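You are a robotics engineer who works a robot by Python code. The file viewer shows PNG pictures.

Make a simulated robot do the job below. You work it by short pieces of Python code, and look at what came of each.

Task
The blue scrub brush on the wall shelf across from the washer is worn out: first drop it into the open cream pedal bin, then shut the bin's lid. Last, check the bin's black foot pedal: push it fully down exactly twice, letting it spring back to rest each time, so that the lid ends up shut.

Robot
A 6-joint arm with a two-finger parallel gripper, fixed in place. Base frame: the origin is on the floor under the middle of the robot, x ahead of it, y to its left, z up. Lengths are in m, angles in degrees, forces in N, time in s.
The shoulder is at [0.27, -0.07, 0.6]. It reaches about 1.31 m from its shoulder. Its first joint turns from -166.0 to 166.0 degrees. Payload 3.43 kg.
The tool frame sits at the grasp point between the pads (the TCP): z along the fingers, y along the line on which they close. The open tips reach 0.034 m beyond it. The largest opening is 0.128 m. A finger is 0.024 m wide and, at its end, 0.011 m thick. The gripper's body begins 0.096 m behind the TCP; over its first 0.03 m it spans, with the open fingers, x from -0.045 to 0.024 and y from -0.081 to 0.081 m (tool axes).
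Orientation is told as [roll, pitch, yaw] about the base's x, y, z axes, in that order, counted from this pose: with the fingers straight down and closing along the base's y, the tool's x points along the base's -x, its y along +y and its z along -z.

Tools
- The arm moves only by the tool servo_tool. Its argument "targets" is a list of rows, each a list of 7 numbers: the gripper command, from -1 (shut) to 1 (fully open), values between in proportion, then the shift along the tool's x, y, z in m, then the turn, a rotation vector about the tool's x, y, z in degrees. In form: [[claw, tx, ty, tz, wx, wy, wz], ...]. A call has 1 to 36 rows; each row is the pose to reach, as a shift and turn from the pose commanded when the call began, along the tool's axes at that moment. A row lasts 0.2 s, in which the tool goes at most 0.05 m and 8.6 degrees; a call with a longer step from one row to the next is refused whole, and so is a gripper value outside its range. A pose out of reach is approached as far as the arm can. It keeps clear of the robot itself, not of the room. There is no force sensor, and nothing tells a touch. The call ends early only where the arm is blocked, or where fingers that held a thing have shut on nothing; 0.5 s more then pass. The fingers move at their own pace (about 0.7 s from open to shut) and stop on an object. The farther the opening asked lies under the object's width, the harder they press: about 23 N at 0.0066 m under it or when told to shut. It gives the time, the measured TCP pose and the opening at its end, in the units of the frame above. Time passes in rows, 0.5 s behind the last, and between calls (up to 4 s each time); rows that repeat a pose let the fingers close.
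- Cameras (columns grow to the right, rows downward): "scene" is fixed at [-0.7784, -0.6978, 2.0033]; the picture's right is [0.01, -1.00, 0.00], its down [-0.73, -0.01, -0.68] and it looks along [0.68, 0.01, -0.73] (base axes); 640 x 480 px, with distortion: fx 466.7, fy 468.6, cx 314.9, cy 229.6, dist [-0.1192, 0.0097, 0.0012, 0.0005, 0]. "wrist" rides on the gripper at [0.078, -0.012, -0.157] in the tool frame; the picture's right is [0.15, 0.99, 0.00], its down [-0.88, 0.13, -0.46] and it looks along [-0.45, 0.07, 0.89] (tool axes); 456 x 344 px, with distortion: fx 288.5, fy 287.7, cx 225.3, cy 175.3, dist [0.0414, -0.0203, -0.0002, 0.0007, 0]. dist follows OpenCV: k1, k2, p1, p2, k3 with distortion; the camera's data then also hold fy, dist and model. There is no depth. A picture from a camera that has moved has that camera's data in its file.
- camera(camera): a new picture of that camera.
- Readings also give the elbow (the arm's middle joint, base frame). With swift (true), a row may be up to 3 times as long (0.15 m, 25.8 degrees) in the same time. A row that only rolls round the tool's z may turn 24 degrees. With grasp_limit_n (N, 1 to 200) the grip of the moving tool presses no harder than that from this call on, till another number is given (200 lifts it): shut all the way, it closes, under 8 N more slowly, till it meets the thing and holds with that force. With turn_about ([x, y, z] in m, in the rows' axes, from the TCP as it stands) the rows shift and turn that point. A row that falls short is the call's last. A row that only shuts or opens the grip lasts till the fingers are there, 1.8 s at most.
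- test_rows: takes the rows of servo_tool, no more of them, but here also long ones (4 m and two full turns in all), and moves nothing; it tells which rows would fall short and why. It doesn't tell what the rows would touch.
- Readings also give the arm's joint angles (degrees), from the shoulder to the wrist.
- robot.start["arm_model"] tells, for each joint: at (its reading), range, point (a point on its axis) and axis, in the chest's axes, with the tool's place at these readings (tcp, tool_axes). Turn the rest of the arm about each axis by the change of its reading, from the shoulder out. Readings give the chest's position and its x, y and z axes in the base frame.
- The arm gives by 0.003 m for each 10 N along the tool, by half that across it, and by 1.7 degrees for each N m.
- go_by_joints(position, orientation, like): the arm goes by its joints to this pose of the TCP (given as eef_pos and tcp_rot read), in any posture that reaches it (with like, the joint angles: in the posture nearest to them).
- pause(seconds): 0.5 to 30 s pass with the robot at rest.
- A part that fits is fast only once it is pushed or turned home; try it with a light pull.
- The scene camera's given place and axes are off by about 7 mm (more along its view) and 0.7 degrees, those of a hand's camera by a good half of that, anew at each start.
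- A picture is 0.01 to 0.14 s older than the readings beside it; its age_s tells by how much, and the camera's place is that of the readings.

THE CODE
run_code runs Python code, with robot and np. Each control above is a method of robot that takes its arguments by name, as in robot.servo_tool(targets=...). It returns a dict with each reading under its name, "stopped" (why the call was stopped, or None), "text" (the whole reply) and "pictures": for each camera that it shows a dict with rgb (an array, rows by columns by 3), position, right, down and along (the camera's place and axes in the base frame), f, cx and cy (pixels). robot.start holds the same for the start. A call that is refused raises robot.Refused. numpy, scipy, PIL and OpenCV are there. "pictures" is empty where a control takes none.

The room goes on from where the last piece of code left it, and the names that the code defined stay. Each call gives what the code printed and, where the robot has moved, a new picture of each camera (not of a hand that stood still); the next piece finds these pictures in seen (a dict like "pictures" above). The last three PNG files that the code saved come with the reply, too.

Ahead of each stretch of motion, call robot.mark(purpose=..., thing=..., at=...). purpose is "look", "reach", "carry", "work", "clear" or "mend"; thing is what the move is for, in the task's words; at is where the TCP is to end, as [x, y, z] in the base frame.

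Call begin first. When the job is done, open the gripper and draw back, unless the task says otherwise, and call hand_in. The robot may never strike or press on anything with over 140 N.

Request:
begin()

```text
The code runs in /workdir/runs/start0.
clock: 0.0
eef_pos: [0.9271, -0.3728, 0.9257]
tcp_rot: [0.0, 0.0, 0.0]
gripper_width: 0.1279
joint angles: [24.6, 19.6, 0.0, 69.0, 0.0, 91.3, -24.6]
elbow: [0.4806, -0.1686, 1.126]
chest position: [0.2704, -0.0008, 0.5983]
chest axes: [[1.0, 0.0, -0.0018], [0.0, 1.0, 0.0016], [0.0018, -0.0016, 1.0]]
at 0 s; pictures: scene, wrist
```

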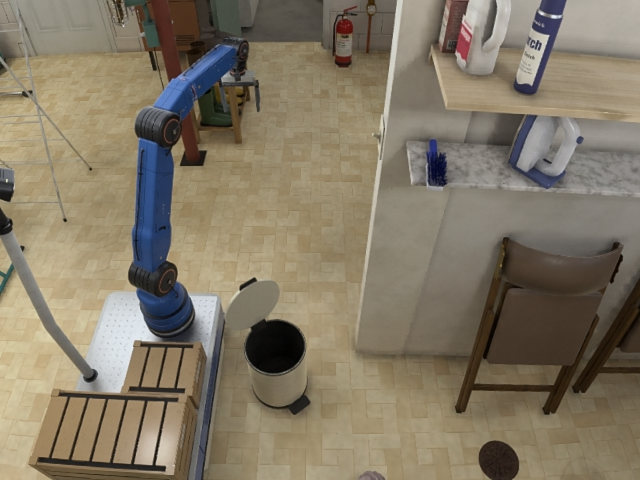

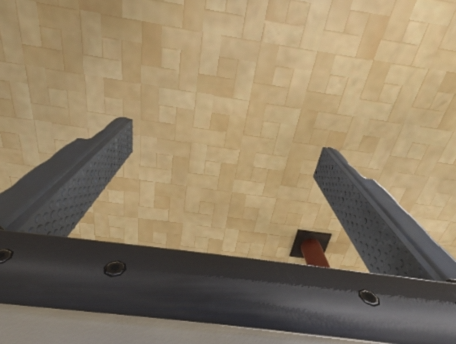

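```python
import cv2, json
from PIL import Image
s=robot.start
for k,v in s.items():
    if k!='pictures': print(k, v)
for c,p in s['pictures'].items():
    print(c,{k:(v if k!='rgb' else v.shape) for k,v in p.items()})
def crop(rgb,x0,y0,x1,y1,sc,name):
    im=cv2.resize(rgb[y0:y1,x0:x1],None,fx=sc,fy=sc,interpolation=cv2.INTER_CUBIC)
    Image.fromarray(im).save(name)
rgb=s['pictures']['scene']['rgb']
crop(rgb,390,110,490,210,9,'a.png')
crop(rgb,200,265,340,425,6,'b.png')
crop(rgb,0,0,640,480,2,'c.png')
```

```text
stopped None
text clock: 0.0
eef_pos: [0.9271, -0.3728, 0.9257]
tcp_rot: [0.0, 0.0, 0.0]
gripper_width: 0.1279
joint angles: [24.6, 19.6, 0.0, 69.0, 0.0, 91.3, -24.6]
elbow: [0.4806, -0.1686, 1.126]
chest position: [0.2704, -0.0008, 0.5983]
chest axes: [[1.0, 0.0, -0.0018], [0.0, 1.0, 0.0016], [0.0018, -0.0016, 1.0]]
clock 0.0
eef_pos [0.9271, -0.3728, 0.9257]
tcp_rot [0.0, 0.0, 0.0]
gripper_width 0.1279
joint angles [24.6, 19.6, 0.0, 69.0, 0.0, 91.3, -24.6]
elbow [0.4806, -0.1686, 1.126]
chest position [0.2704, -0.0008, 0.5983]
chest axes [[1.0, 0.0, -0.0018], [0.0, 1.0, 0.0016], [0.0018, -0.0016, 1.0]]
arm_model {'at': [24.62, 19.61, 0.0, 69.05, -0.03, 91.29, -24.64], 'range': [[-164.0, 164.0], [-84.0, 118.0], [0.0, 0.0], [2.0, 147.0], [-164.0, 164.0], [-115.0, 115.0], [-172.0, 172.0]], 'point': [[-0.0008, -0.0693, -0.1632], [-0.0011, -0.069, 0.0018], [0.051, -0.0928, 0.1637], [0.211, -0.1659, 0.5265], [0.3518, -0.2304, 0.5754], [0.6531, -0.3685, 0.5839], [0.6533, -0.3686, 0.5139]], 'axis': [[0.0018, -0.0016, -1.0], [0.4167, 0.9091, -0.0007], [0.0, 0.0, 0.0], [0.4167, 0.9091, -0.0007], [0.9088, -0.4165, 0.0257], [0.4167, 0.9091, -0.0012], [0.0024, -0.0024, -1.0]], 'slides': [False, False, False, False, False, False, False], 'tcp': [0.6537, -0.3691, 0.3329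], 'tool_axes': [[-1.0, -0.0002, -0.0024], [-0.0002, 1.0, -0.0024], [0.0024, -0.0024, -1.0]]}
scene {'position': array([-0.7784, -0.6978,  2.0033]), 'right': array([ 0.0096, -1.    ,  0.    ]), 'down': array([-0.7335, -0.007 , -0.6797]), 'along': array([ 0.6796,  0.0065, -0.7335]), 'f': 466.7, 'cx': 314.9, 'cy': 229.6, 'fy': 468.6, 'dist': array([-0.1192,  0.0097,  0.0012,  0.0005,  0.    ]), 'model': 'radial', 'age_s': 0.072, 'rgb': (480, 640, 3)}
wrist {'position': array([ 0.8502, -0.3835,  1.0834]), 'right': array([-0.1461,  0.9893,  0.0012]), 'down': array([0.8809, 0.1296, 0.4552]), 'along': array([ 0.4501,  0.0675, -0.8905]), 'f': 288.5, 'cx': 225.3, 'cy': 175.3, 'fy': 287.7, 'dist': array([ 0.0414, -0.0203, -0.0002,  0.0007,  0.    ]), 'model': 'radial', 'age_s': 0.086, 'rgb': (344, 456, 3)}
at 0 s; pictures: a.png, b.png, c.png
```

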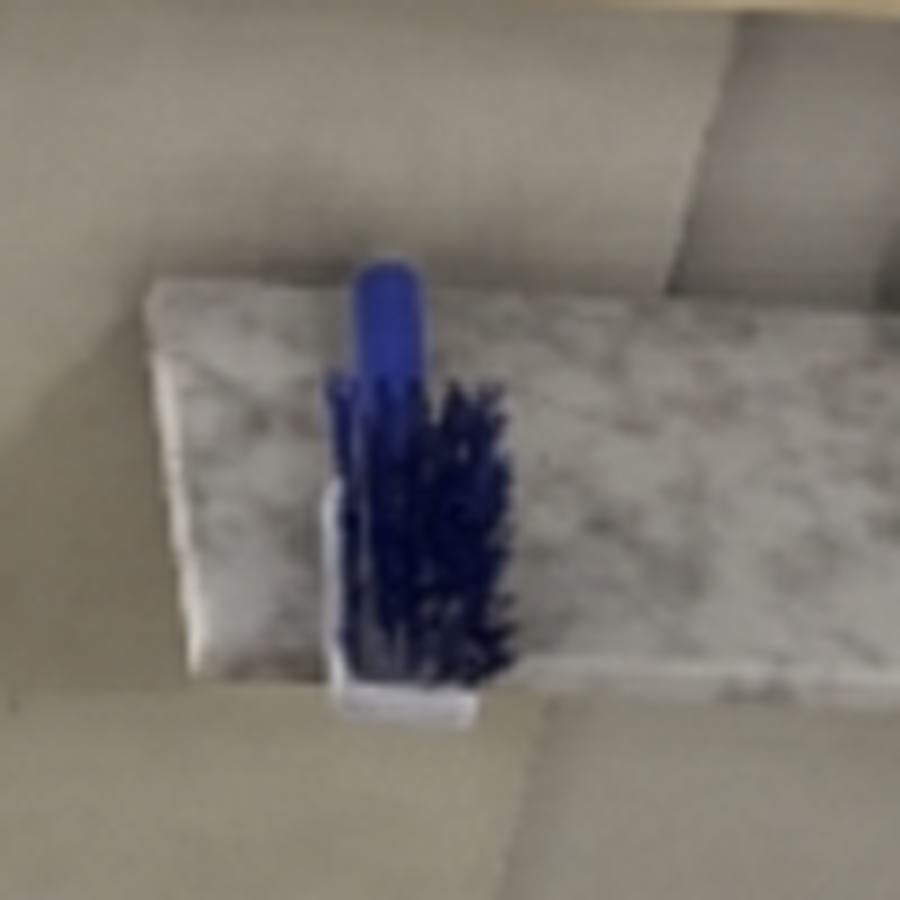

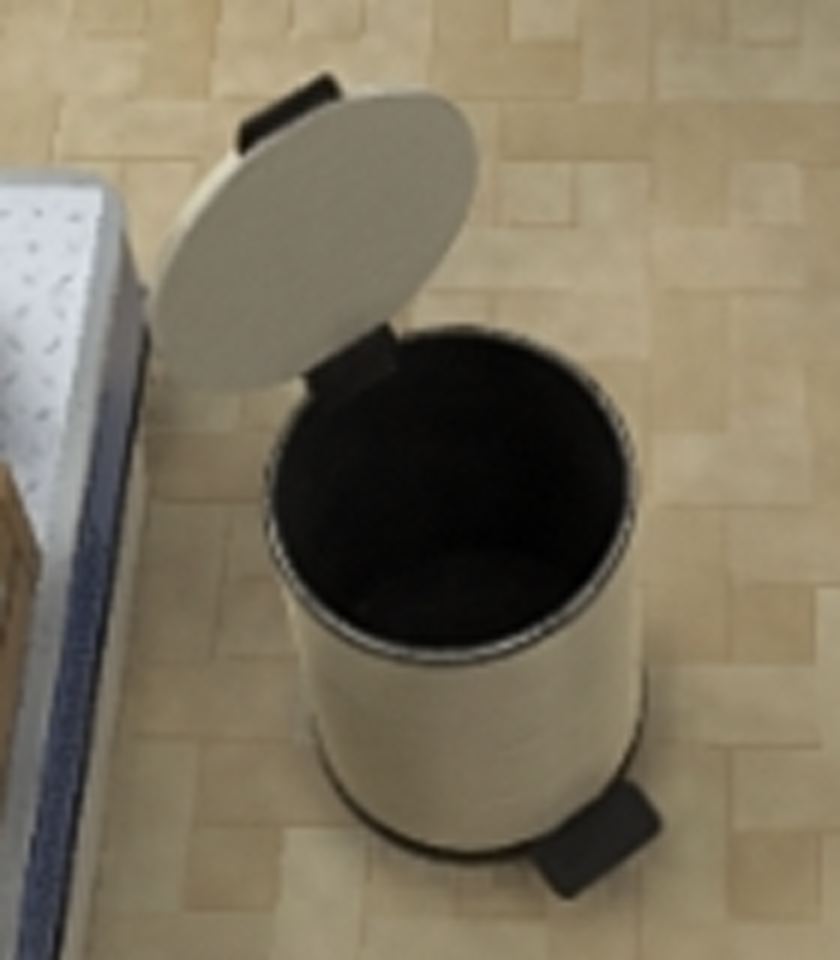

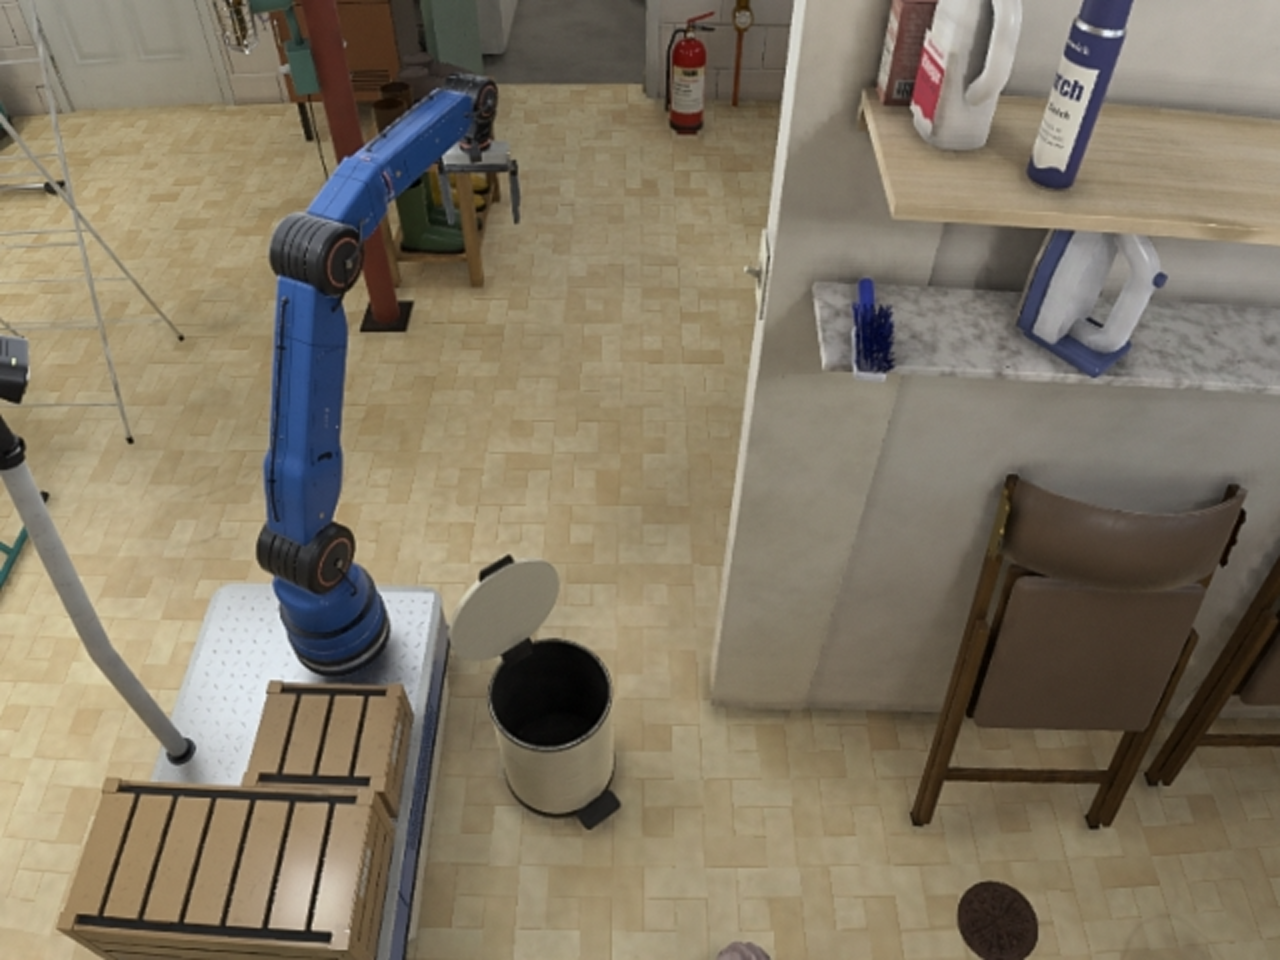

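```python
from scipy.spatial.transform import Rotation as Rot
from scipy.optimize import least_squares
np.set_printoptions(precision=4,suppress=True)
def K(p): return np.array([[p['f'],0,p['cx']],[0,p['fy'],p['cy']],[0,0,1.]])
def Rc(p): return np.array([p['right'],p['down'],p['along']]).T
def ray(p,u,v):
    n=cv2.undistortPointsIter(np.array([[[u,v]]],float),K(p),p['dist'],None,None,(3,50,1e-9))[0,0]
    d=Rc(p)@np.array([n[0],n[1],1.]); return d/np.linalg.norm(d)
def hit(p,u,v,val,ax=2):
    d=ray(p,u,v); return p['position']+d*(val-p['position'][ax])/d[ax]
def proj(p,P):
    P=np.atleast_2d(np.array(P,float)); q=(P-p['position'])@Rc(p)
    return cv2.projectPoints(q,np.zeros(3),np.zeros(3),K(p),p['dist'])[0][:,0]
def avg(cam,n=8):
    ps=[robot.camera(camera=cam)['pictures'][cam] for i in range(n)]
    p=dict(ps[-1]); p['rgb']=np.clip(np.mean([q['rgb'].astype(float) for q in ps],0)+.5,0,255).astype(np.uint8); return p
S0=avg('scene')
print('wall base',[hit(S0,*q,0) for q in [(356,351),(405,354),(465,356),(580,361)]])
print('tips',proj(S0,[[.9271,-.3728+.07,.9257-.034],[.9271,-.3728-.07,.9257-.034]]))
print('bin base front',hit(S0,200+465/6,265+860/6,0),'left',hit(S0,200+312/6,265+715/6,0),'right',hit(S0,200+648/6,265+700/6,0))
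for z in (.25,.3,.35,.4):
    print(z,[hit(S0,200+a/6,265+b/6,z) for a,b in [(265,500),(637,485),(455,325),(440,662)]])
for x in (.3,.35,.4,.45,.5):
    print(x,[hit(S0,*q,x,0) for q in [(407,141),(411,184),(446,108),(432,45)]])
crop(S0['rgb'],390,110,490,210,9,'a.png')
crop(S0['rgb'],200,30,300,130,9,'b.png')
```

```text
wall base [array([ 0.2967, -0.8827,  0.    ]), array([ 0.281, -1.115,  0.   ]), array([ 0.2682, -1.4023,  0.    ]), array([ 0.2286, -1.9703,  0.    ])]
tips [[226.672  113.063 ]
 [259.1211 112.9091]]
bin base front [ 0.0134 -0.5262  0.    ] left [ 0.1239 -0.4038  0.    ] right [ 0.1401 -0.6576  0.    ]
0.25 [array([ 0.1693, -0.3928,  0.25  ]), array([ 0.185 , -0.6519,  0.25  ]), array([ 0.3132, -0.5166,  0.25  ]), array([ 0.0506, -0.5229,  0.25  ])]
0.3 [array([ 0.1423, -0.4015,  0.3   ]), array([ 0.1575, -0.6532,  0.3   ]), array([ 0.2821, -0.5218,  0.3   ]), array([ 0.027 , -0.5279,  0.3   ])]
0.35 [array([ 0.1152, -0.4102,  0.35  ]), array([ 0.13  , -0.6546,  0.35  ]), array([ 0.251 , -0.5269,  0.35  ]), array([ 0.0033, -0.5329,  0.35  ])]
0.4 [array([ 0.0882, -0.4189,  0.4   ]), array([ 0.1026, -0.6559,  0.4   ]), array([ 0.2198, -0.5321,  0.4   ]), array([-0.0203, -0.5379,  0.4   ])]
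0.3 [array([ 0.3   , -0.9489,  1.2108]), array([ 0.3   , -0.9841,  1.0488]), array([ 0.3   , -1.0395,  1.3219]), array([ 0.3   , -0.9715,  1.4991])]
0.35 [array([ 0.35  , -0.9606,  1.1741]), array([ 0.35  , -0.9973,  1.0045]), array([ 0.35  , -1.0554,  1.2903]), array([ 0.35  , -0.9842,  1.4758])]
0.4 [array([ 0.4   , -0.9722,  1.1374]), array([ 0.4   , -1.0106,  0.9603]), array([ 0.4   , -1.0712,  1.2587]), array([ 0.4   , -0.9969,  1.4524])]
0.45 [array([ 0.45  , -0.9839,  1.1006]), array([ 0.45  , -1.0239,  0.916 ]), array([ 0.45  , -1.087 ,  1.2271]), array([ 0.45  , -1.0096,  1.429 ])]
0.5 [array([ 0.5   , -0.9955,  1.0639]), array([ 0.5   , -1.0371,  0.8718]), array([ 0.5   , -1.1029,  1.1955]), array([ 0.5   , -1.0223,  1.4056])]
at 0 s; pictures: a.png, b.png
```

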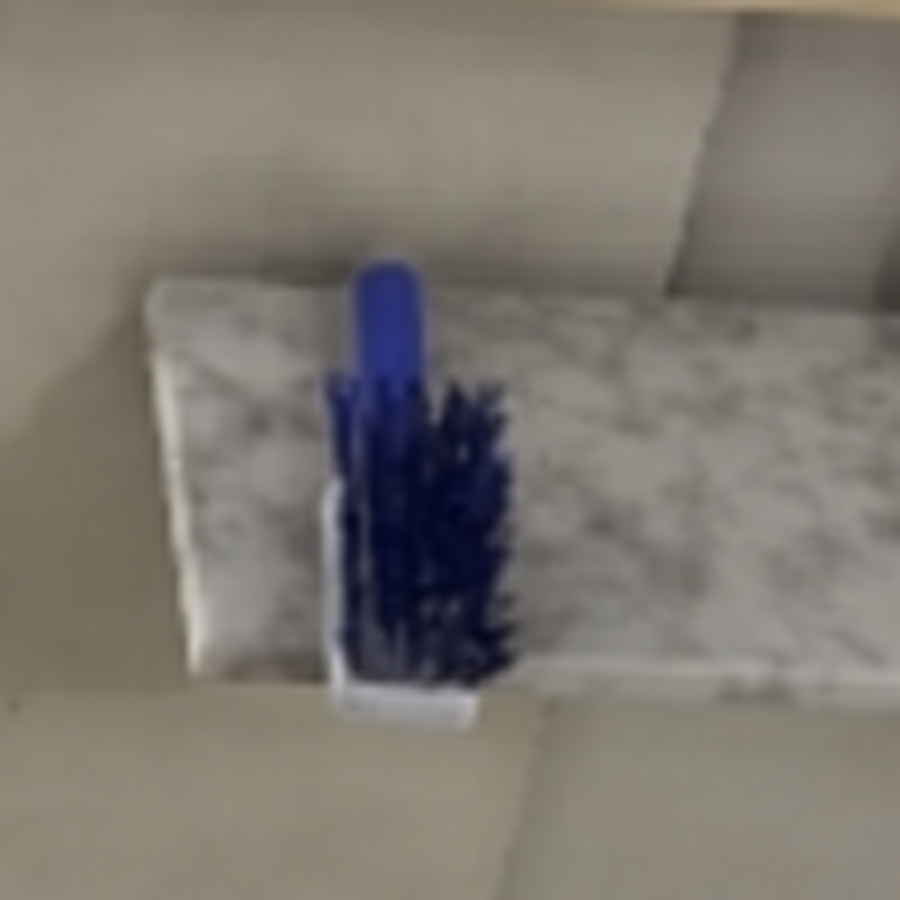

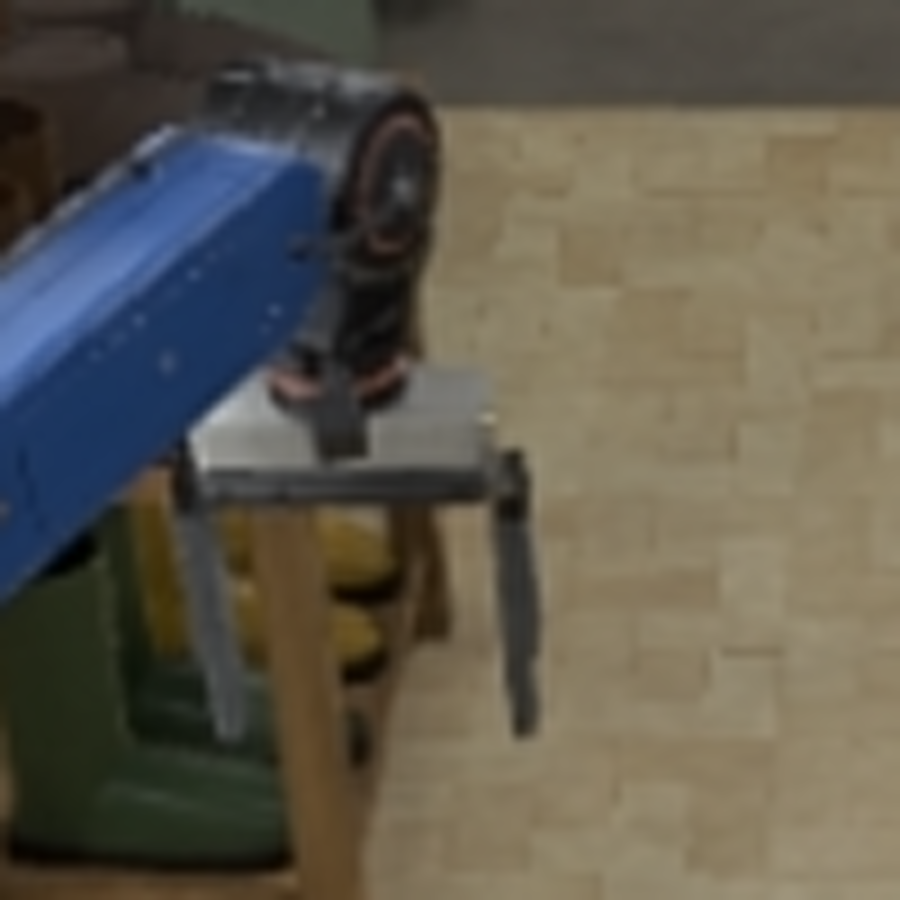

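```python
am=robot.start['arm_model']
CP=np.array(robot.start['chest position']); CA=np.array(robot.start['chest axes']).T
u_,_,vt_=np.linalg.svd(CA); CA=u_@vt_
AT=np.array(am['at']); PT=np.array(am['point']); AX=np.array(am['axis']); RG=np.array(am['range'])
R0=np.diag([-1.,1,-1])
def fk(q,full=False):
    R=np.eye(3); t=np.zeros(3); pts=[]
    for i in range(7):
        pts.append(CP+CA@(R@PT[i]+t))
        if i==2: continue
        a=AX[i]/np.linalg.norm(AX[i])
        Ri=Rot.from_rotvec(a*np.radians(q[i]-AT[i])).as_matrix()
        t=t+R@(PT[i]-Ri@PT[i]); R=R@Ri
    p=CP+CA@(R@np.array(am['tcp'])+t); Rt=CA@R@np.array(am['tool_axes']).T
    return (p,Rt,np.array(pts)) if full else (p,Rt)
def rpy2R(r): return Rot.from_euler('xyz',r,degrees=True).as_matrix()@R0
def R2rpy(R): return Rot.from_matrix(R@R0.T).as_euler('xyz',degrees=True)
IDX=[0,1,3,4,5,6]
def ik(p,R,q0):
    def f(x):
        q=np.zeros(7); q[IDX]=x; a,b=fk(q)
        return np.r_[a-p,0.3*Rot.from_matrix(b@R.T).as_rotvec()]
    x0=np.clip(np.array(q0,float)[IDX],RG[IDX,0]+.01,RG[IDX,1]-.01)
    r=least_squares(f,x0,bounds=(RG[IDX,0],RG[IDX,1]),x_scale=50)
    q=np.zeros(7); q[IDX]=r.x; return q,np.linalg.norm(r.fun)
print(fk(robot.start['joint angles'],True))
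for z in (1.20,1.22,1.24,1.26):
    print(z,[hit(S0,390+a/9-.5,110+b/9-.5,z) for a,b in [(155,283),(195,665),(900,675),(900,315),(338,715),(475,722),(330,482),(388,265)]])
print([hit(S0,*q,1.5) for q in [(432,45),(446,106),(639,115),(639,59)]])
print('switch',hit(S0,378,135,.35,0),hit(S0,373,135,.35,0))
crop(S0['rgb'],340,20,520,220,5,'a.png')
```

```text
(array([ 0.9249, -0.3701,  0.93  ]), array([[-1.    ,  0.0001,  0.0016],
       [ 0.0001,  1.    , -0.0007],
       [-0.0016, -0.0007, -1.    ]]), array([[ 0.2693, -0.0698,  0.435 ],
       [ 0.2693, -0.0698,  0.6   ],
       [ 0.3217, -0.0938,  0.7618],
       [ 0.4823, -0.1674,  1.1242],
       [ 0.6232, -0.2319,  1.1729],
       [ 0.9245, -0.3699,  1.181 ],
       [ 0.9247, -0.3699,  1.111 ]]))
1.2 [array([ 0.315 , -0.9516,  1.2   ]), array([ 0.1316, -0.9395,  1.2   ]), array([ 0.1316, -1.1481,  1.2   ]), array([ 0.3058, -1.193 ,  1.2   ]), array([ 0.1108, -0.978 ,  1.2   ]), array([ 0.1086, -1.0173,  1.2   ]), array([ 0.2158, -0.9923,  1.2   ]), array([ 0.3268, -1.029 ,  1.2   ])]
1.22 [array([ 0.2878, -0.9453,  1.22  ]), array([ 0.1089, -0.9334,  1.22  ]), array([ 0.1089, -1.1369,  1.22  ]), array([ 0.2788, -1.1807,  1.22  ]), array([ 0.0887, -0.971 ,  1.22  ]), array([ 0.0865, -1.0094,  1.22  ]), array([ 0.191 , -0.9849,  1.22  ]), array([ 0.2993, -1.0207,  1.22  ])]
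1.24 [array([ 0.2606, -0.939 ,  1.24  ]), array([ 0.0863, -0.9274,  1.24  ]), array([ 0.0863, -1.1257,  1.24  ]), array([ 0.2518, -1.1684,  1.24  ]), array([ 0.0666, -0.964 ,  1.24  ]), array([ 0.0644, -1.0014,  1.24  ]), array([ 0.1663, -0.9776,  1.24  ]), array([ 0.2717, -1.0125,  1.24  ])]
1.26 [array([ 0.2333, -0.9326,  1.26  ]), array([ 0.0636, -0.9214,  1.26  ]), array([ 0.0636, -1.1144,  1.26  ]), array([ 0.2248, -1.156 ,  1.26  ]), array([ 0.0444, -0.957 ,  1.26  ]), array([ 0.0424, -0.9934,  1.26  ]), array([ 0.1415, -0.9703,  1.26  ]), array([ 0.2442, -1.0043,  1.26  ])]
[array([ 0.2982, -0.9711,  1.5   ]), array([ 0.0255, -0.9516,  1.5   ]), array([ 0.0214, -1.3689,  1.5   ]), array([ 0.2846, -1.5091,  1.5   ])]
switch [ 0.35   -0.8721  1.1943] [ 0.35   -0.8575  1.194 ]
at 0 s; pictures: a.png
```

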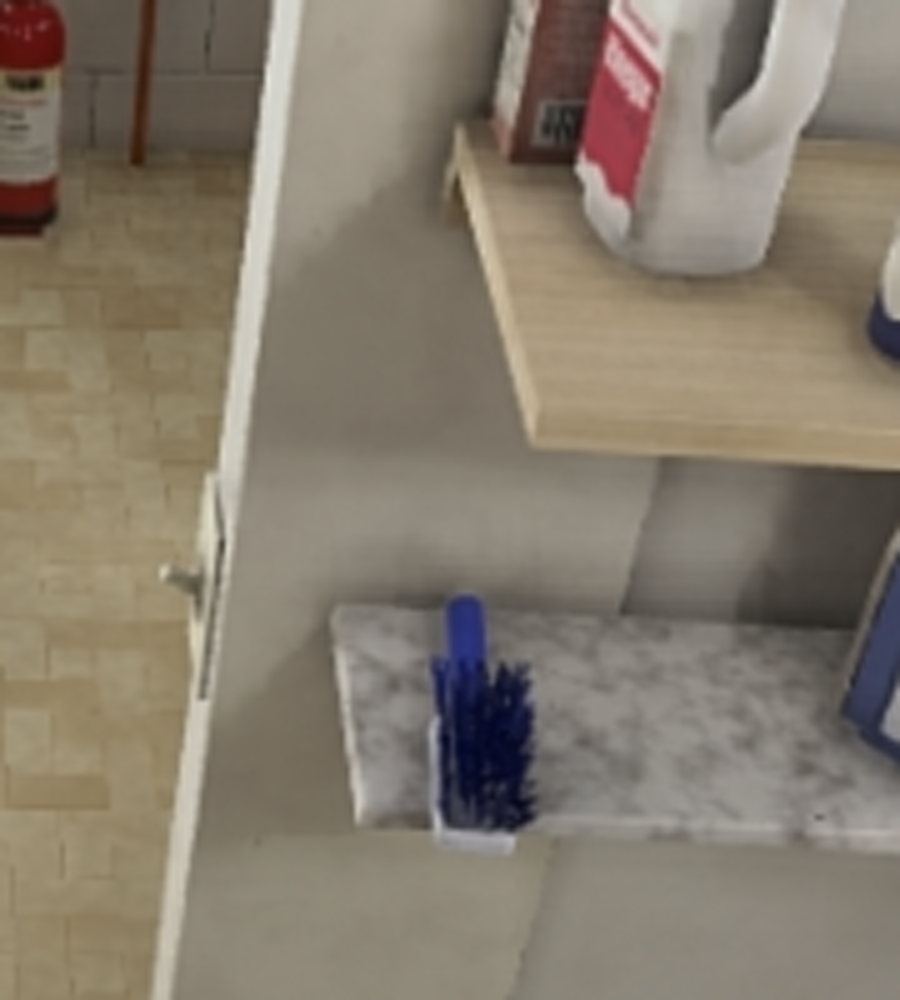

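```python
from scipy.spatial.transform import Slerp
ST=dict(p=np.array(robot.start['eef_pos']),R=rpy2R(robot.start['tcp_rot']),q=np.array(robot.start['joint angles']),g=1.)
def toolR(z,x):
    z=np.array(z,float); z/=np.linalg.norm(z); x=np.array(x,float); x-=z*(x@z); x/=np.linalg.norm(x)
    return np.array([x,np.cross(z,x),z]).T
def azel(az,el):
    a,e=np.radians([az,el]); return np.array([np.cos(a)*np.cos(e),np.sin(a)*np.cos(e),np.sin(e)])
def timeit(ps,Rs,v=.042,w=7.,ramp=3):
    d=[0]
    for i in range(1,len(ps)):
        d.append(d[-1]+max(np.linalg.norm(ps[i]-ps[i-1])/v,np.degrees(Rot.from_matrix(Rs[i-1].T@Rs[i]).magnitude())/w,1e-9))
    d=np.array(d); n=1
    while True:
        sp=np.array([min(1,(i+.7)/ramp,(n-i-.3)/ramp) for i in range(n)])
        if sp.sum()>=d[-1]: break
        n+=1
    s=np.minimum(np.cumsum(sp)/sp.sum()*d[-1],d[-1])
    ps=np.array(ps); sl=Slerp(d,Rot.from_matrix(np.array(Rs)))
    return [(np.array([np.interp(t,d,ps[:,k]) for k in range(3)]),sl(t).as_matrix()) for t in s]
def jpath(p,R,qs=None,**k):
    q0,_=ik(ST['p'],ST['R'],ST['q']); q1,e=ik(p,R,q0 if qs is None else qs); print('goal q',q1.round(1),round(e,5))
    L=[fk(q0+(q1-q0)*t) for t in np.linspace(0,1,80)]
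    return timeit([a for a,b in L],[b for a,b in L],**k)
def lpath(p,R=None,**k):
    R=ST['R'] if R is None else R
    return timeit([ST['p'],np.array(p,float)],[ST['R'],R],**k)
def rows(path,g=None):
    g=ST['g'] if g is None else g
    gs=np.broadcast_to(g,(len(path),))
    return [[float(gg)]+[float(x) for x in ST['R'].T@(p-ST['p'])]+[float(x) for x in Rot.from_matrix(ST['R'].T@R).as_rotvec(degrees=True)] for (p,R),gg in zip(path,gs)]
def run(path,g=None,**k):
    rw=rows(path,g); r=robot.servo_tool(targets=rw,**k)
    print(r['text'])
    ST['q']=np.array(r['joint angles']); ST['g']=rw[-1][0]; ST['mp']=np.array(r['eef_pos']); ST['mR']=rpy2R(r['tcp_rot'])
    if r['stopped']: ST['p'],ST['R']=ST['mp'],ST['mR']; print('STOPPED',r['stopped'])
    else: ST['p'],ST['R']=path[-1]
    print('err',(ST['mp']-path[-1][0]).round(4),Rot.from_matrix(ST['mR']@path[-1][1].T).as_rotvec(degrees=True).round(2))
    return r
Ra=toolR(azel(-95,-22),[0,0,-1])
path=jpath(np.array([.16,-.72,1.37]),Ra,qs=[100,0,0,60,0,50,0])
print(len(path),np.array([p for p,R in path])[::2])
print(robot.test_rows(targets=rows(path))['text'])
```

```text
goal q [102.   -1.1   0.   59.9   8.1  53.6  -7.5] 0.0
28 [[ 0.9239 -0.3813  0.929 ]
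 [ 0.9013 -0.4332  0.9501]
 [ 0.8634 -0.4999  0.9801]
 [ 0.8179 -0.5611  1.0113]
 [ 0.7655 -0.6158  1.0437]
 [ 0.7071 -0.6632  1.0772]
 [ 0.6435 -0.7027  1.1118]
 [ 0.5758 -0.7335  1.1473]
 [ 0.5051 -0.7551  1.1836]
 [ 0.4326 -0.7671  1.2208]
 [ 0.3595 -0.7692  1.2587]
 [ 0.2871 -0.7612  1.2973]
 [ 0.2169 -0.7432  1.3364]
 [ 0.1676 -0.7236  1.3654]]
every row is in reach
at 0 s; pictures: scene, wrist
```

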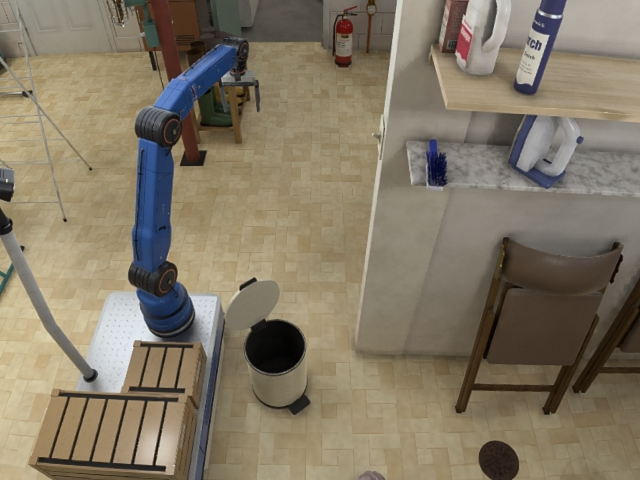

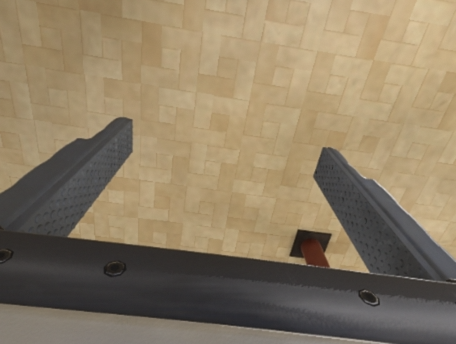

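```python
P=np.array([.16,-.68,1.38])
path=jpath(P,Ra,qs=[100,0,0,60,0,50,0]); print(min(p[1] for p,R in path))
robot.mark(purpose='reach',thing='blue scrub brush',at=P.tolist())
r=run(path)
W1=avg('wrist'); S1=avg('scene'); T1=(ST['mp'],ST['mR'])
crop(W1['rgb'],0,0,456,344,2.5,'a.png')
```

```text
goal q [103.2  -4.3   0.   61.8   9.3  55.1  -8.5] 0.0
-0.7431278726915223
clock: 7.0
eef_pos: [0.1601, -0.679, 1.3861]
tcp_rot: [-0.4, -68.0, -94.7]
gripper_width: 0.1279
joint angles: [103.7, -4.0, 0.0, 60.5, 9.7, 56.1, -8.7]
elbow: [0.2678, -0.0733, 1.1722]
joints allow a turn about the tool's z of: [180.0, -160.0]
chest position: [0.2699, -0.0007, 0.5985]
chest axes: [[1.0, 0.0, -0.001], [0.0, 1.0, 0.0015], [0.001, -0.0015, 1.0]]
err [0.0001 0.001  0.0061] [ 0.01  0.15 -0.07]
at 7 s; pictures: scene, wrist, a.png
```

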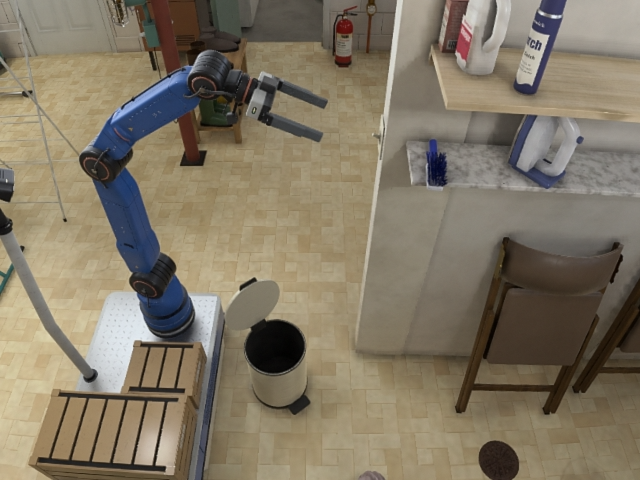

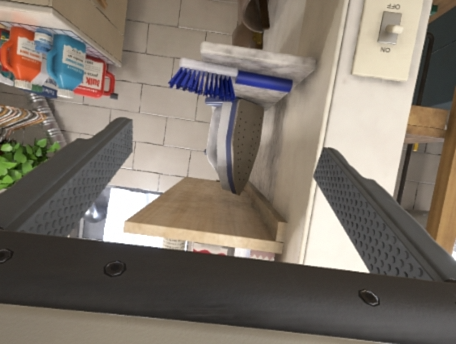

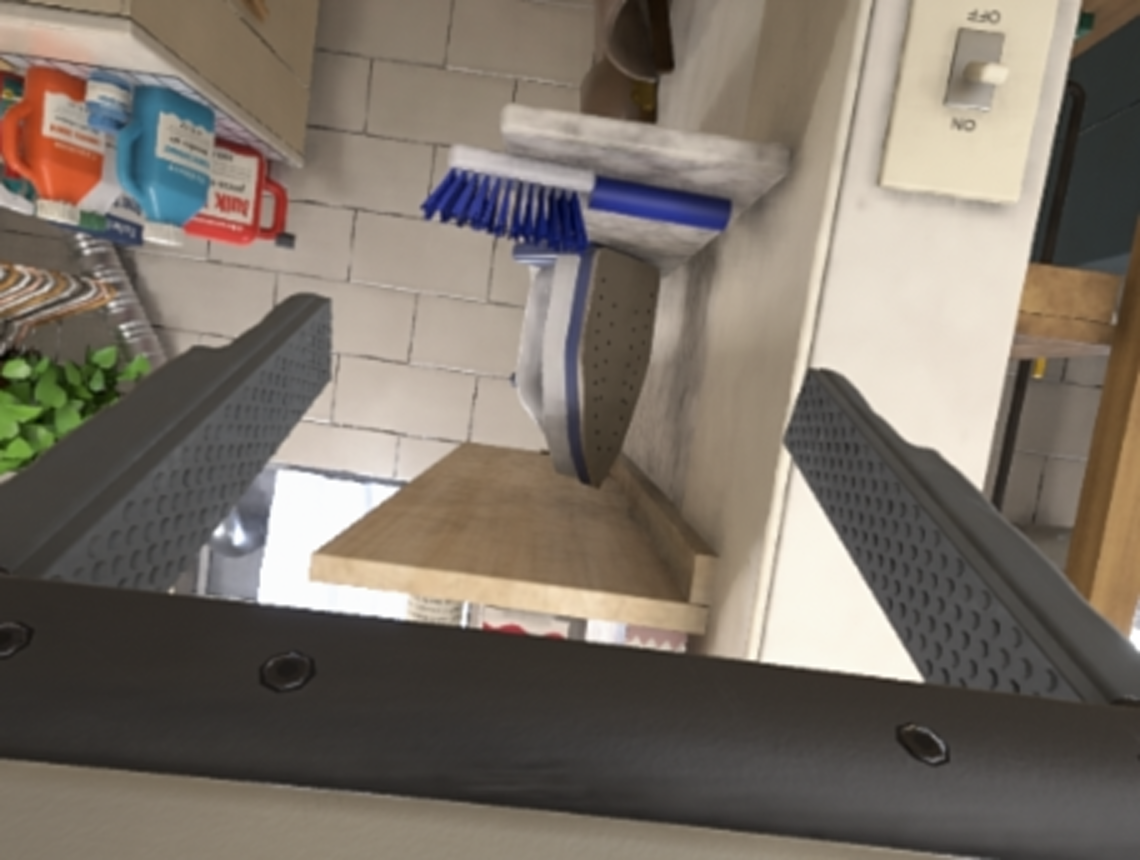

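```python
def gcrop(p,x0,y0,x1,y1,sc,name,step=10,pts=None,lines=None,gam=1.):
    rgb=(255*(p['rgb']/255.)**gam).astype(np.uint8)
    im=cv2.resize(rgb[y0:y1,x0:x1],None,fx=sc,fy=sc,interpolation=cv2.INTER_CUBIC)
    f=lambda u,v:(int(round((u-x0+.5)*sc-.5)),int(round((v-y0+.5)*sc-.5)))
    for u in range(-(-x0//step)*step,x1,step):
        a=f(u,0)[0]; cv2.line(im,(a,0),(a,8),(255,255,0),1); cv2.putText(im,str(u),(a-12,22),0,.4,(255,255,0),1)
        for v in range(-(-y0//step)*step,y1,step): cv2.circle(im,f(u,v),1,(255,255,0),-1)
    for v in range(-(-y0//step)*step,y1,step):
        a=f(0,v)[1]; cv2.line(im,(0,a),(8,a),(255,255,0),1); cv2.putText(im,str(v),(10,a+4),0,.4,(255,255,0),1)
    if pts is not None:
        for u,v in proj(p,pts): cv2.circle(im,f(u,v),3,(255,0,0),-1)
    for L in (lines or []):
        cv2.polylines(im,[np.array([f(u,v) for u,v in proj(p,L)],np.int32)],False,(0,255,0),1)
    Image.fromarray(im).save(name)
def tips(T,w=.128): return np.array([T[0]+T[1]@np.array([x,s*w/2,.034]) for s in(-1,1) for x in(-.012,.012)])
gcrop(W1,160,30,320,120,7,'a.png')
gcrop(S1,300,90,460,200,7,'b.png',pts=tips(T1))
gcrop(W1,90,100,360,260,4,'c.png',pts=tips(T1))
print({k:v for k,v in W1.items() if k!='rgb'})
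```

```text
{'position': array([ 0.1641, -0.5043,  1.3716]), 'right': array([ 0.9898, -0.0314, -0.139 ]), 'down': array([0.141 , 0.0784, 0.9869]), 'along': array([-0.0202, -0.9965,  0.0821]), 'f': 288.5, 'cx': 225.3, 'cy': 175.3, 'fy': 287.7, 'dist': array([ 0.0414, -0.0203, -0.0002,  0.0007,  0.    ]), 'model': 'radial', 'age_s': 0.074}
at 7 s; pictures: a.png, b.png, c.png
```

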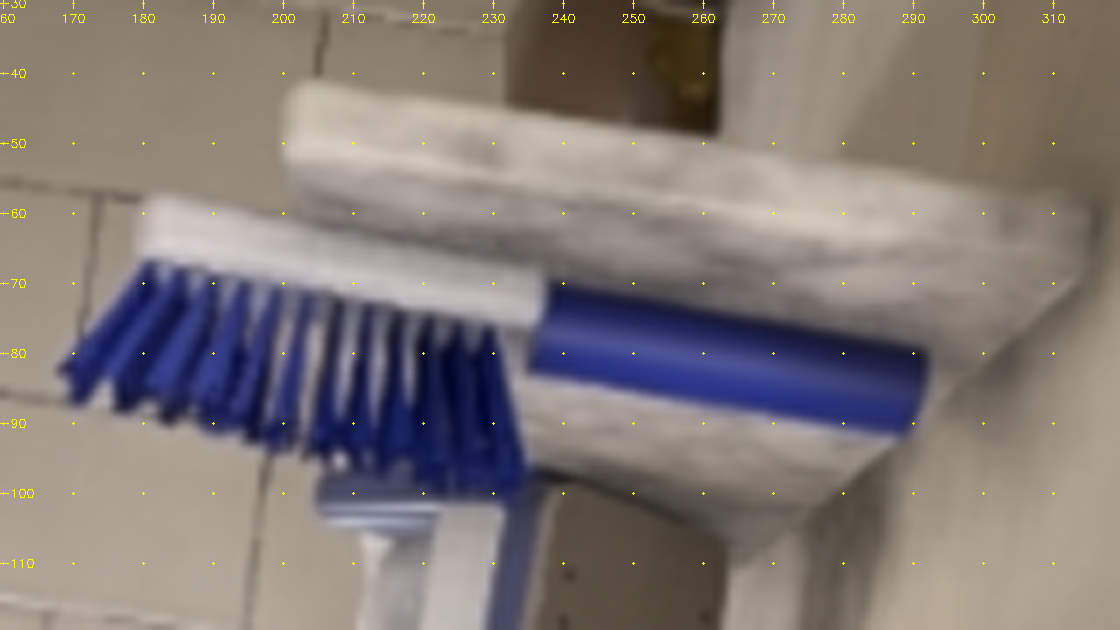

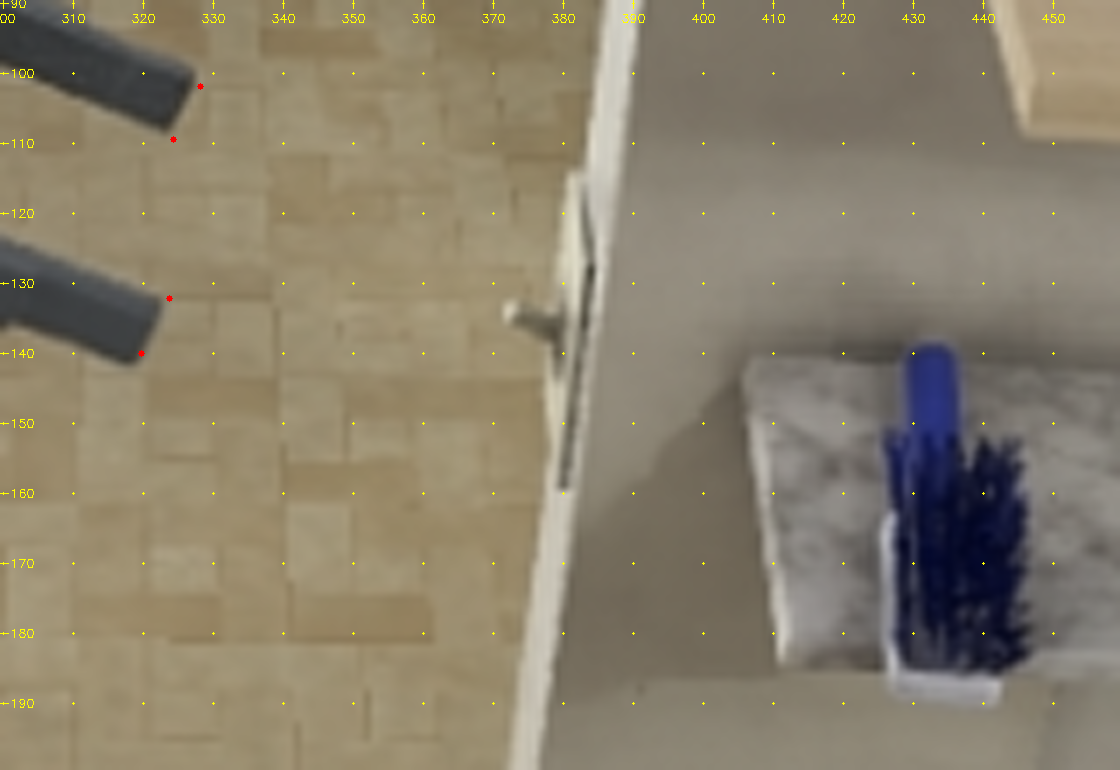

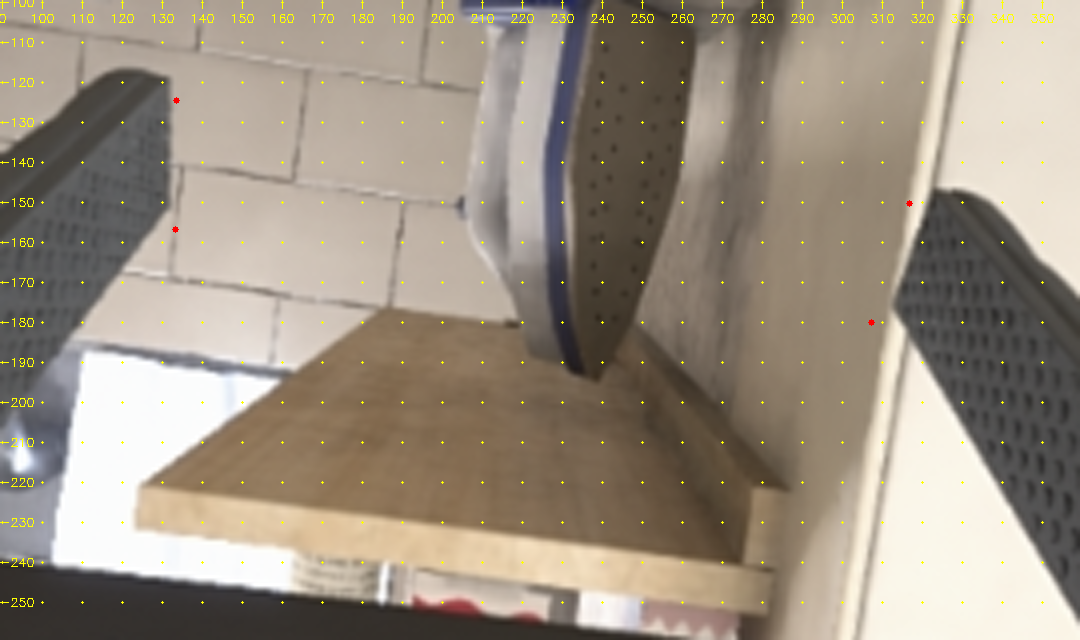

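```python
def corr(p,c):
    q=dict(p); R=Rc(p); u,_,vt=np.linalg.svd(R); R=u@vt
    q['position']=p['position']+R@c[:3]; R2=R@Rot.from_rotvec(c[3:]).as_matrix()
    q['right'],q['down'],q['along']=R2.T; return q
def tri(obs):
    A=np.zeros((3,3)); b=np.zeros(3)
    for p,uv in obs:
        d=ray(p,*uv); M=np.eye(3)-np.outer(d,d); A+=M; b+=M@p['position']
    return np.linalg.solve(A,b)
T0=(np.array(robot.start['eef_pos']),rpy2R([0,0,0]))
tp=tips(T1); print(proj(W1,tp),proj(S1,tp))
isW=lambda p:p['rgb'].shape[0]==344
known=[(W1,tp[0],(132,151)),(W1,tp[1],(132,118.5)),(W1,tp[2],(312.5,176)),(W1,tp[3],(322.5,146)),
 (S1,tp[2],(327.3,101)),(S1,tp[3],(323.3,108.5)),(S1,tp[0],(322.8,131.3)),
 (S0,T0[0]+[0,.07,-.034],(225.2,111.2)),(S0,T0[0]+[0,-.07,-.034],(257.8,111))]
feat={'shelfFL':[(W1,(200.3,52)),(S1,(411.5,181.5))],'shelfBL':[(W1,(314.5,68)),(S1,(406.8,140.3))],
'headNearFrontBot':[(W1,(180.3,57.3)),(S1,(426.6,189))],'headNearBackTop':[(W1,(236,76.5)),(S1,(426,163))],
'handleEndTop':[(W1,(289.5,91)),(S1,(432.7,138.8))],'upFL':[(W1,(123.5,231.5)),(S1,(446.8,104))],'upFLb':[(W1,(124,220)),(S1,(446,109))]}
def BA(known,feat,extra=None):
    names=list(feat); X0=np.array([tri(feat[n]) for n in names])
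    sig=np.r_[[.003,.003,.005],np.radians([.35]*3),[.005,.005,.009],np.radians([.6]*3)]
    def f(x):
        cw,cs=x[:6],x[6:12]; X=x[12:].reshape(-1,3); r=list(x[:12]/sig)
        for p,P,uv in known: r+=list((proj(corr(p,cw if isW(p) else cs),P)[0]-uv)/.8)
        for n,P in zip(names,X):
            for p,uv in feat[n]: r+=list((proj(corr(p,cw if isW(p) else cs),P)[0]-uv)/.7)
        if extra: r+=list(extra(dict(zip(names,X))))
        return np.array(r)
    r=least_squares(f,np.r_[np.zeros(12),X0.ravel()],x_scale=.01)
    print('cost',r.cost,'max',abs(r.fun).max(),'cw',r.x[:3],np.degrees(r.x[3:6]),'cs',r.x[6:9],np.degrees(r.x[9:12]))
    X=dict(zip(names,r.x[12:].reshape(-1,3)))
    for n in X: print(n,X[n])
    return r.x[:6],r.x[6:12],X
ex=lambda X:[(X['shelfFL'][2]-X['shelfBL'][2])/.001,(X['shelfFL'][2]-X['headNearFrontBot'][2])/.002]
cw,cs,X=BA(known,feat,ex)
w=corr(W1,cw)
for y in(-.97,-.99,-1.01):
    print(y,[hit(w,*q,y,1) for q in[(167.5,82.5),(170,87.5),(235,96),(233,101),(179,66),(230,77),(238,70),(235,82)]])
```

```text
[[133.4344 156.8796]
 [133.5296 124.6387]
 [307.3265 180.0922]
 [316.7577 150.4644]] [[323.6888 132.2016]
 [319.6431 140.0323]
 [328.1061 101.8639]
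 [324.3219 109.4595]]
cost 10.830058600522941 max 1.7853534529734412 cw [-0.001   0.0029  0.0074] [ 0.0206 -0.1184  0.0438] cs [-0.0014 -0.0029 -0.0012] [-0.2558  0.2749 -0.3319]
shelfFL [ 0.0942 -0.9335  1.2409]
shelfBL [ 0.2588 -0.9418  1.2407]
headNearFrontBot [ 0.0605 -0.9651  1.2428]
headNearBackTop [ 0.1477 -0.9754  1.2568]
handleEndTop [ 0.2389 -1.0065  1.2619]
upFL [ 0.0084 -0.9478  1.519 ]
upFLb [ 0.0078 -0.9494  1.5034]
-0.97 [array([ 0.0438, -0.97  ,  1.2816]), array([ 0.0486, -0.97  ,  1.2887]), array([ 0.1509, -0.97  ,  1.288 ]), array([ 0.1489, -0.97  ,  1.296 ]), array([ 0.0586, -0.97  ,  1.2546]), array([ 0.1392, -0.97  ,  1.2606]), array([ 0.1499, -0.97  ,  1.2486]), array([ 0.1479, -0.97  ,  1.267 ])]
-0.99 [array([ 0.0386, -0.99  ,  1.2776]), array([ 0.0436, -0.99  ,  1.2849]), array([ 0.1504, -0.99  ,  1.2842]), array([ 0.1483, -0.99  ,  1.2925]), array([ 0.054 , -0.99  ,  1.2493]), array([ 0.1381, -0.99  ,  1.2556]), array([ 0.1493, -0.99  ,  1.2431]), array([ 0.1472, -0.99  ,  1.2623])]
-1.01 [array([ 0.0333, -1.01  ,  1.2735]), array([ 0.0385, -1.01  ,  1.2811]), array([ 0.1498, -1.01  ,  1.2804]), array([ 0.1476, -1.01  ,  1.2891]), array([ 0.0494, -1.01  ,  1.244 ]), array([ 0.1371, -1.01  ,  1.2506]), array([ 0.1488, -1.01  ,  1.2376]), array([ 0.1466, -1.01  ,  1.2576])]
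at 7 s; pictures: none, as the robot has not moved
```

```python
ST['p'],ST['R']=ST['mp'],ST['mR']
def bez(ctrl,R1,n=60,rs=(0,1),**k):
    from math import comb
    C=np.array([ST['p']]+[np.array(c,float) for c in ctrl]); m=len(C)-1; ts=np.linspace(0,1,n)
    ps=[sum(comb(m,i)*t**i*(1-t)**(m-i)*C[i] for i in range(m+1)) for t in ts]
    sl=Slerp([0,1],Rot.from_matrix([ST['R'],R1]))
    return timeit(ps,[sl(np.clip((t-rs[0])/(rs[1]-rs[0]),0,1)).as_matrix() for t in ts],**k)
def qs(path,step=3):
    q=ST['q']; out=[]
    for i,(p,R) in enumerate(path):
        q,e=ik(p,R,q); out.append(q)
        if i%step==0 or i==len(path)-1: print(i,p.round(3),q.round(0),round(e,4))
    return out
Rg=toolR(azel(-90,0),[-1,0,0])
P=np.array([.073,-.87,1.267])
path=bez([[.073,-.78,1.267],P],Rg)
qs(path); t=robot.test_rows(targets=rows(path))['text']; print(t)
if 'every row' in t:
    robot.mark(purpose='reach',thing='blue scrub brush',at=P.tolist())
    r=run(path)
    W2=avg('wrist'); S2=avg('scene'); T2=(ST['mp'],ST['mR'])
    gcrop(corr(W2,cw),90,40,360,260,4,'a.png',pts=np.array(list(X.values())))
    gcrop(corr(S2,cs),340,120,470,220,8,'b.png',pts=np.r_[tips(T2),list(X.values())])
```

```text
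0 [ 0.157 -0.683  1.382] [103.  -4.   0.  61.   9.  55. -10.] 0.0
3 [ 0.129 -0.719  1.343] [105.  -4.   0.  70.  11.  43. -30.] 0.0
6 [ 0.102 -0.763  1.306] [107.  -3.   0.  76.  18.  30. -57.] 0.0
9 [ 0.084 -0.806  1.282] [108.  -0.   0.  79.  36.  21. -94.] 0.0
12 [ 0.074 -0.847  1.269] [ 109.    4.    0.   79.   61.   19. -139.] 0.0
15 [ 0.073 -0.87   1.267] [ 110.    6.    0.   77.   72.   21. -161.] 0.0
every row is in reach
clock: 10.7
eef_pos: [0.0727, -0.8676, 1.2635]
tcp_rot: [-90.0, -0.1, 0.1]
gripper_width: 0.1279
joint angles: [110.1, 5.6, 0.0, 77.7, 72.7, 21.2, -161.4]
elbow: [0.2346, -0.1696, 1.1645]
joints allow a turn about the tool's z of: [330.0, -10.0]
chest position: [0.27, -0.002, 0.5985]
chest axes: [[1.0, 0.0, -0.0009], [0.0, 1.0, 0.0021], [0.0009, -0.0021, 1.0]]
err [-0.0003  0.0024 -0.0035] [ 0.  -0.1  0.1]
at 11 s; pictures: scene, wrist, a.png, b.png
```

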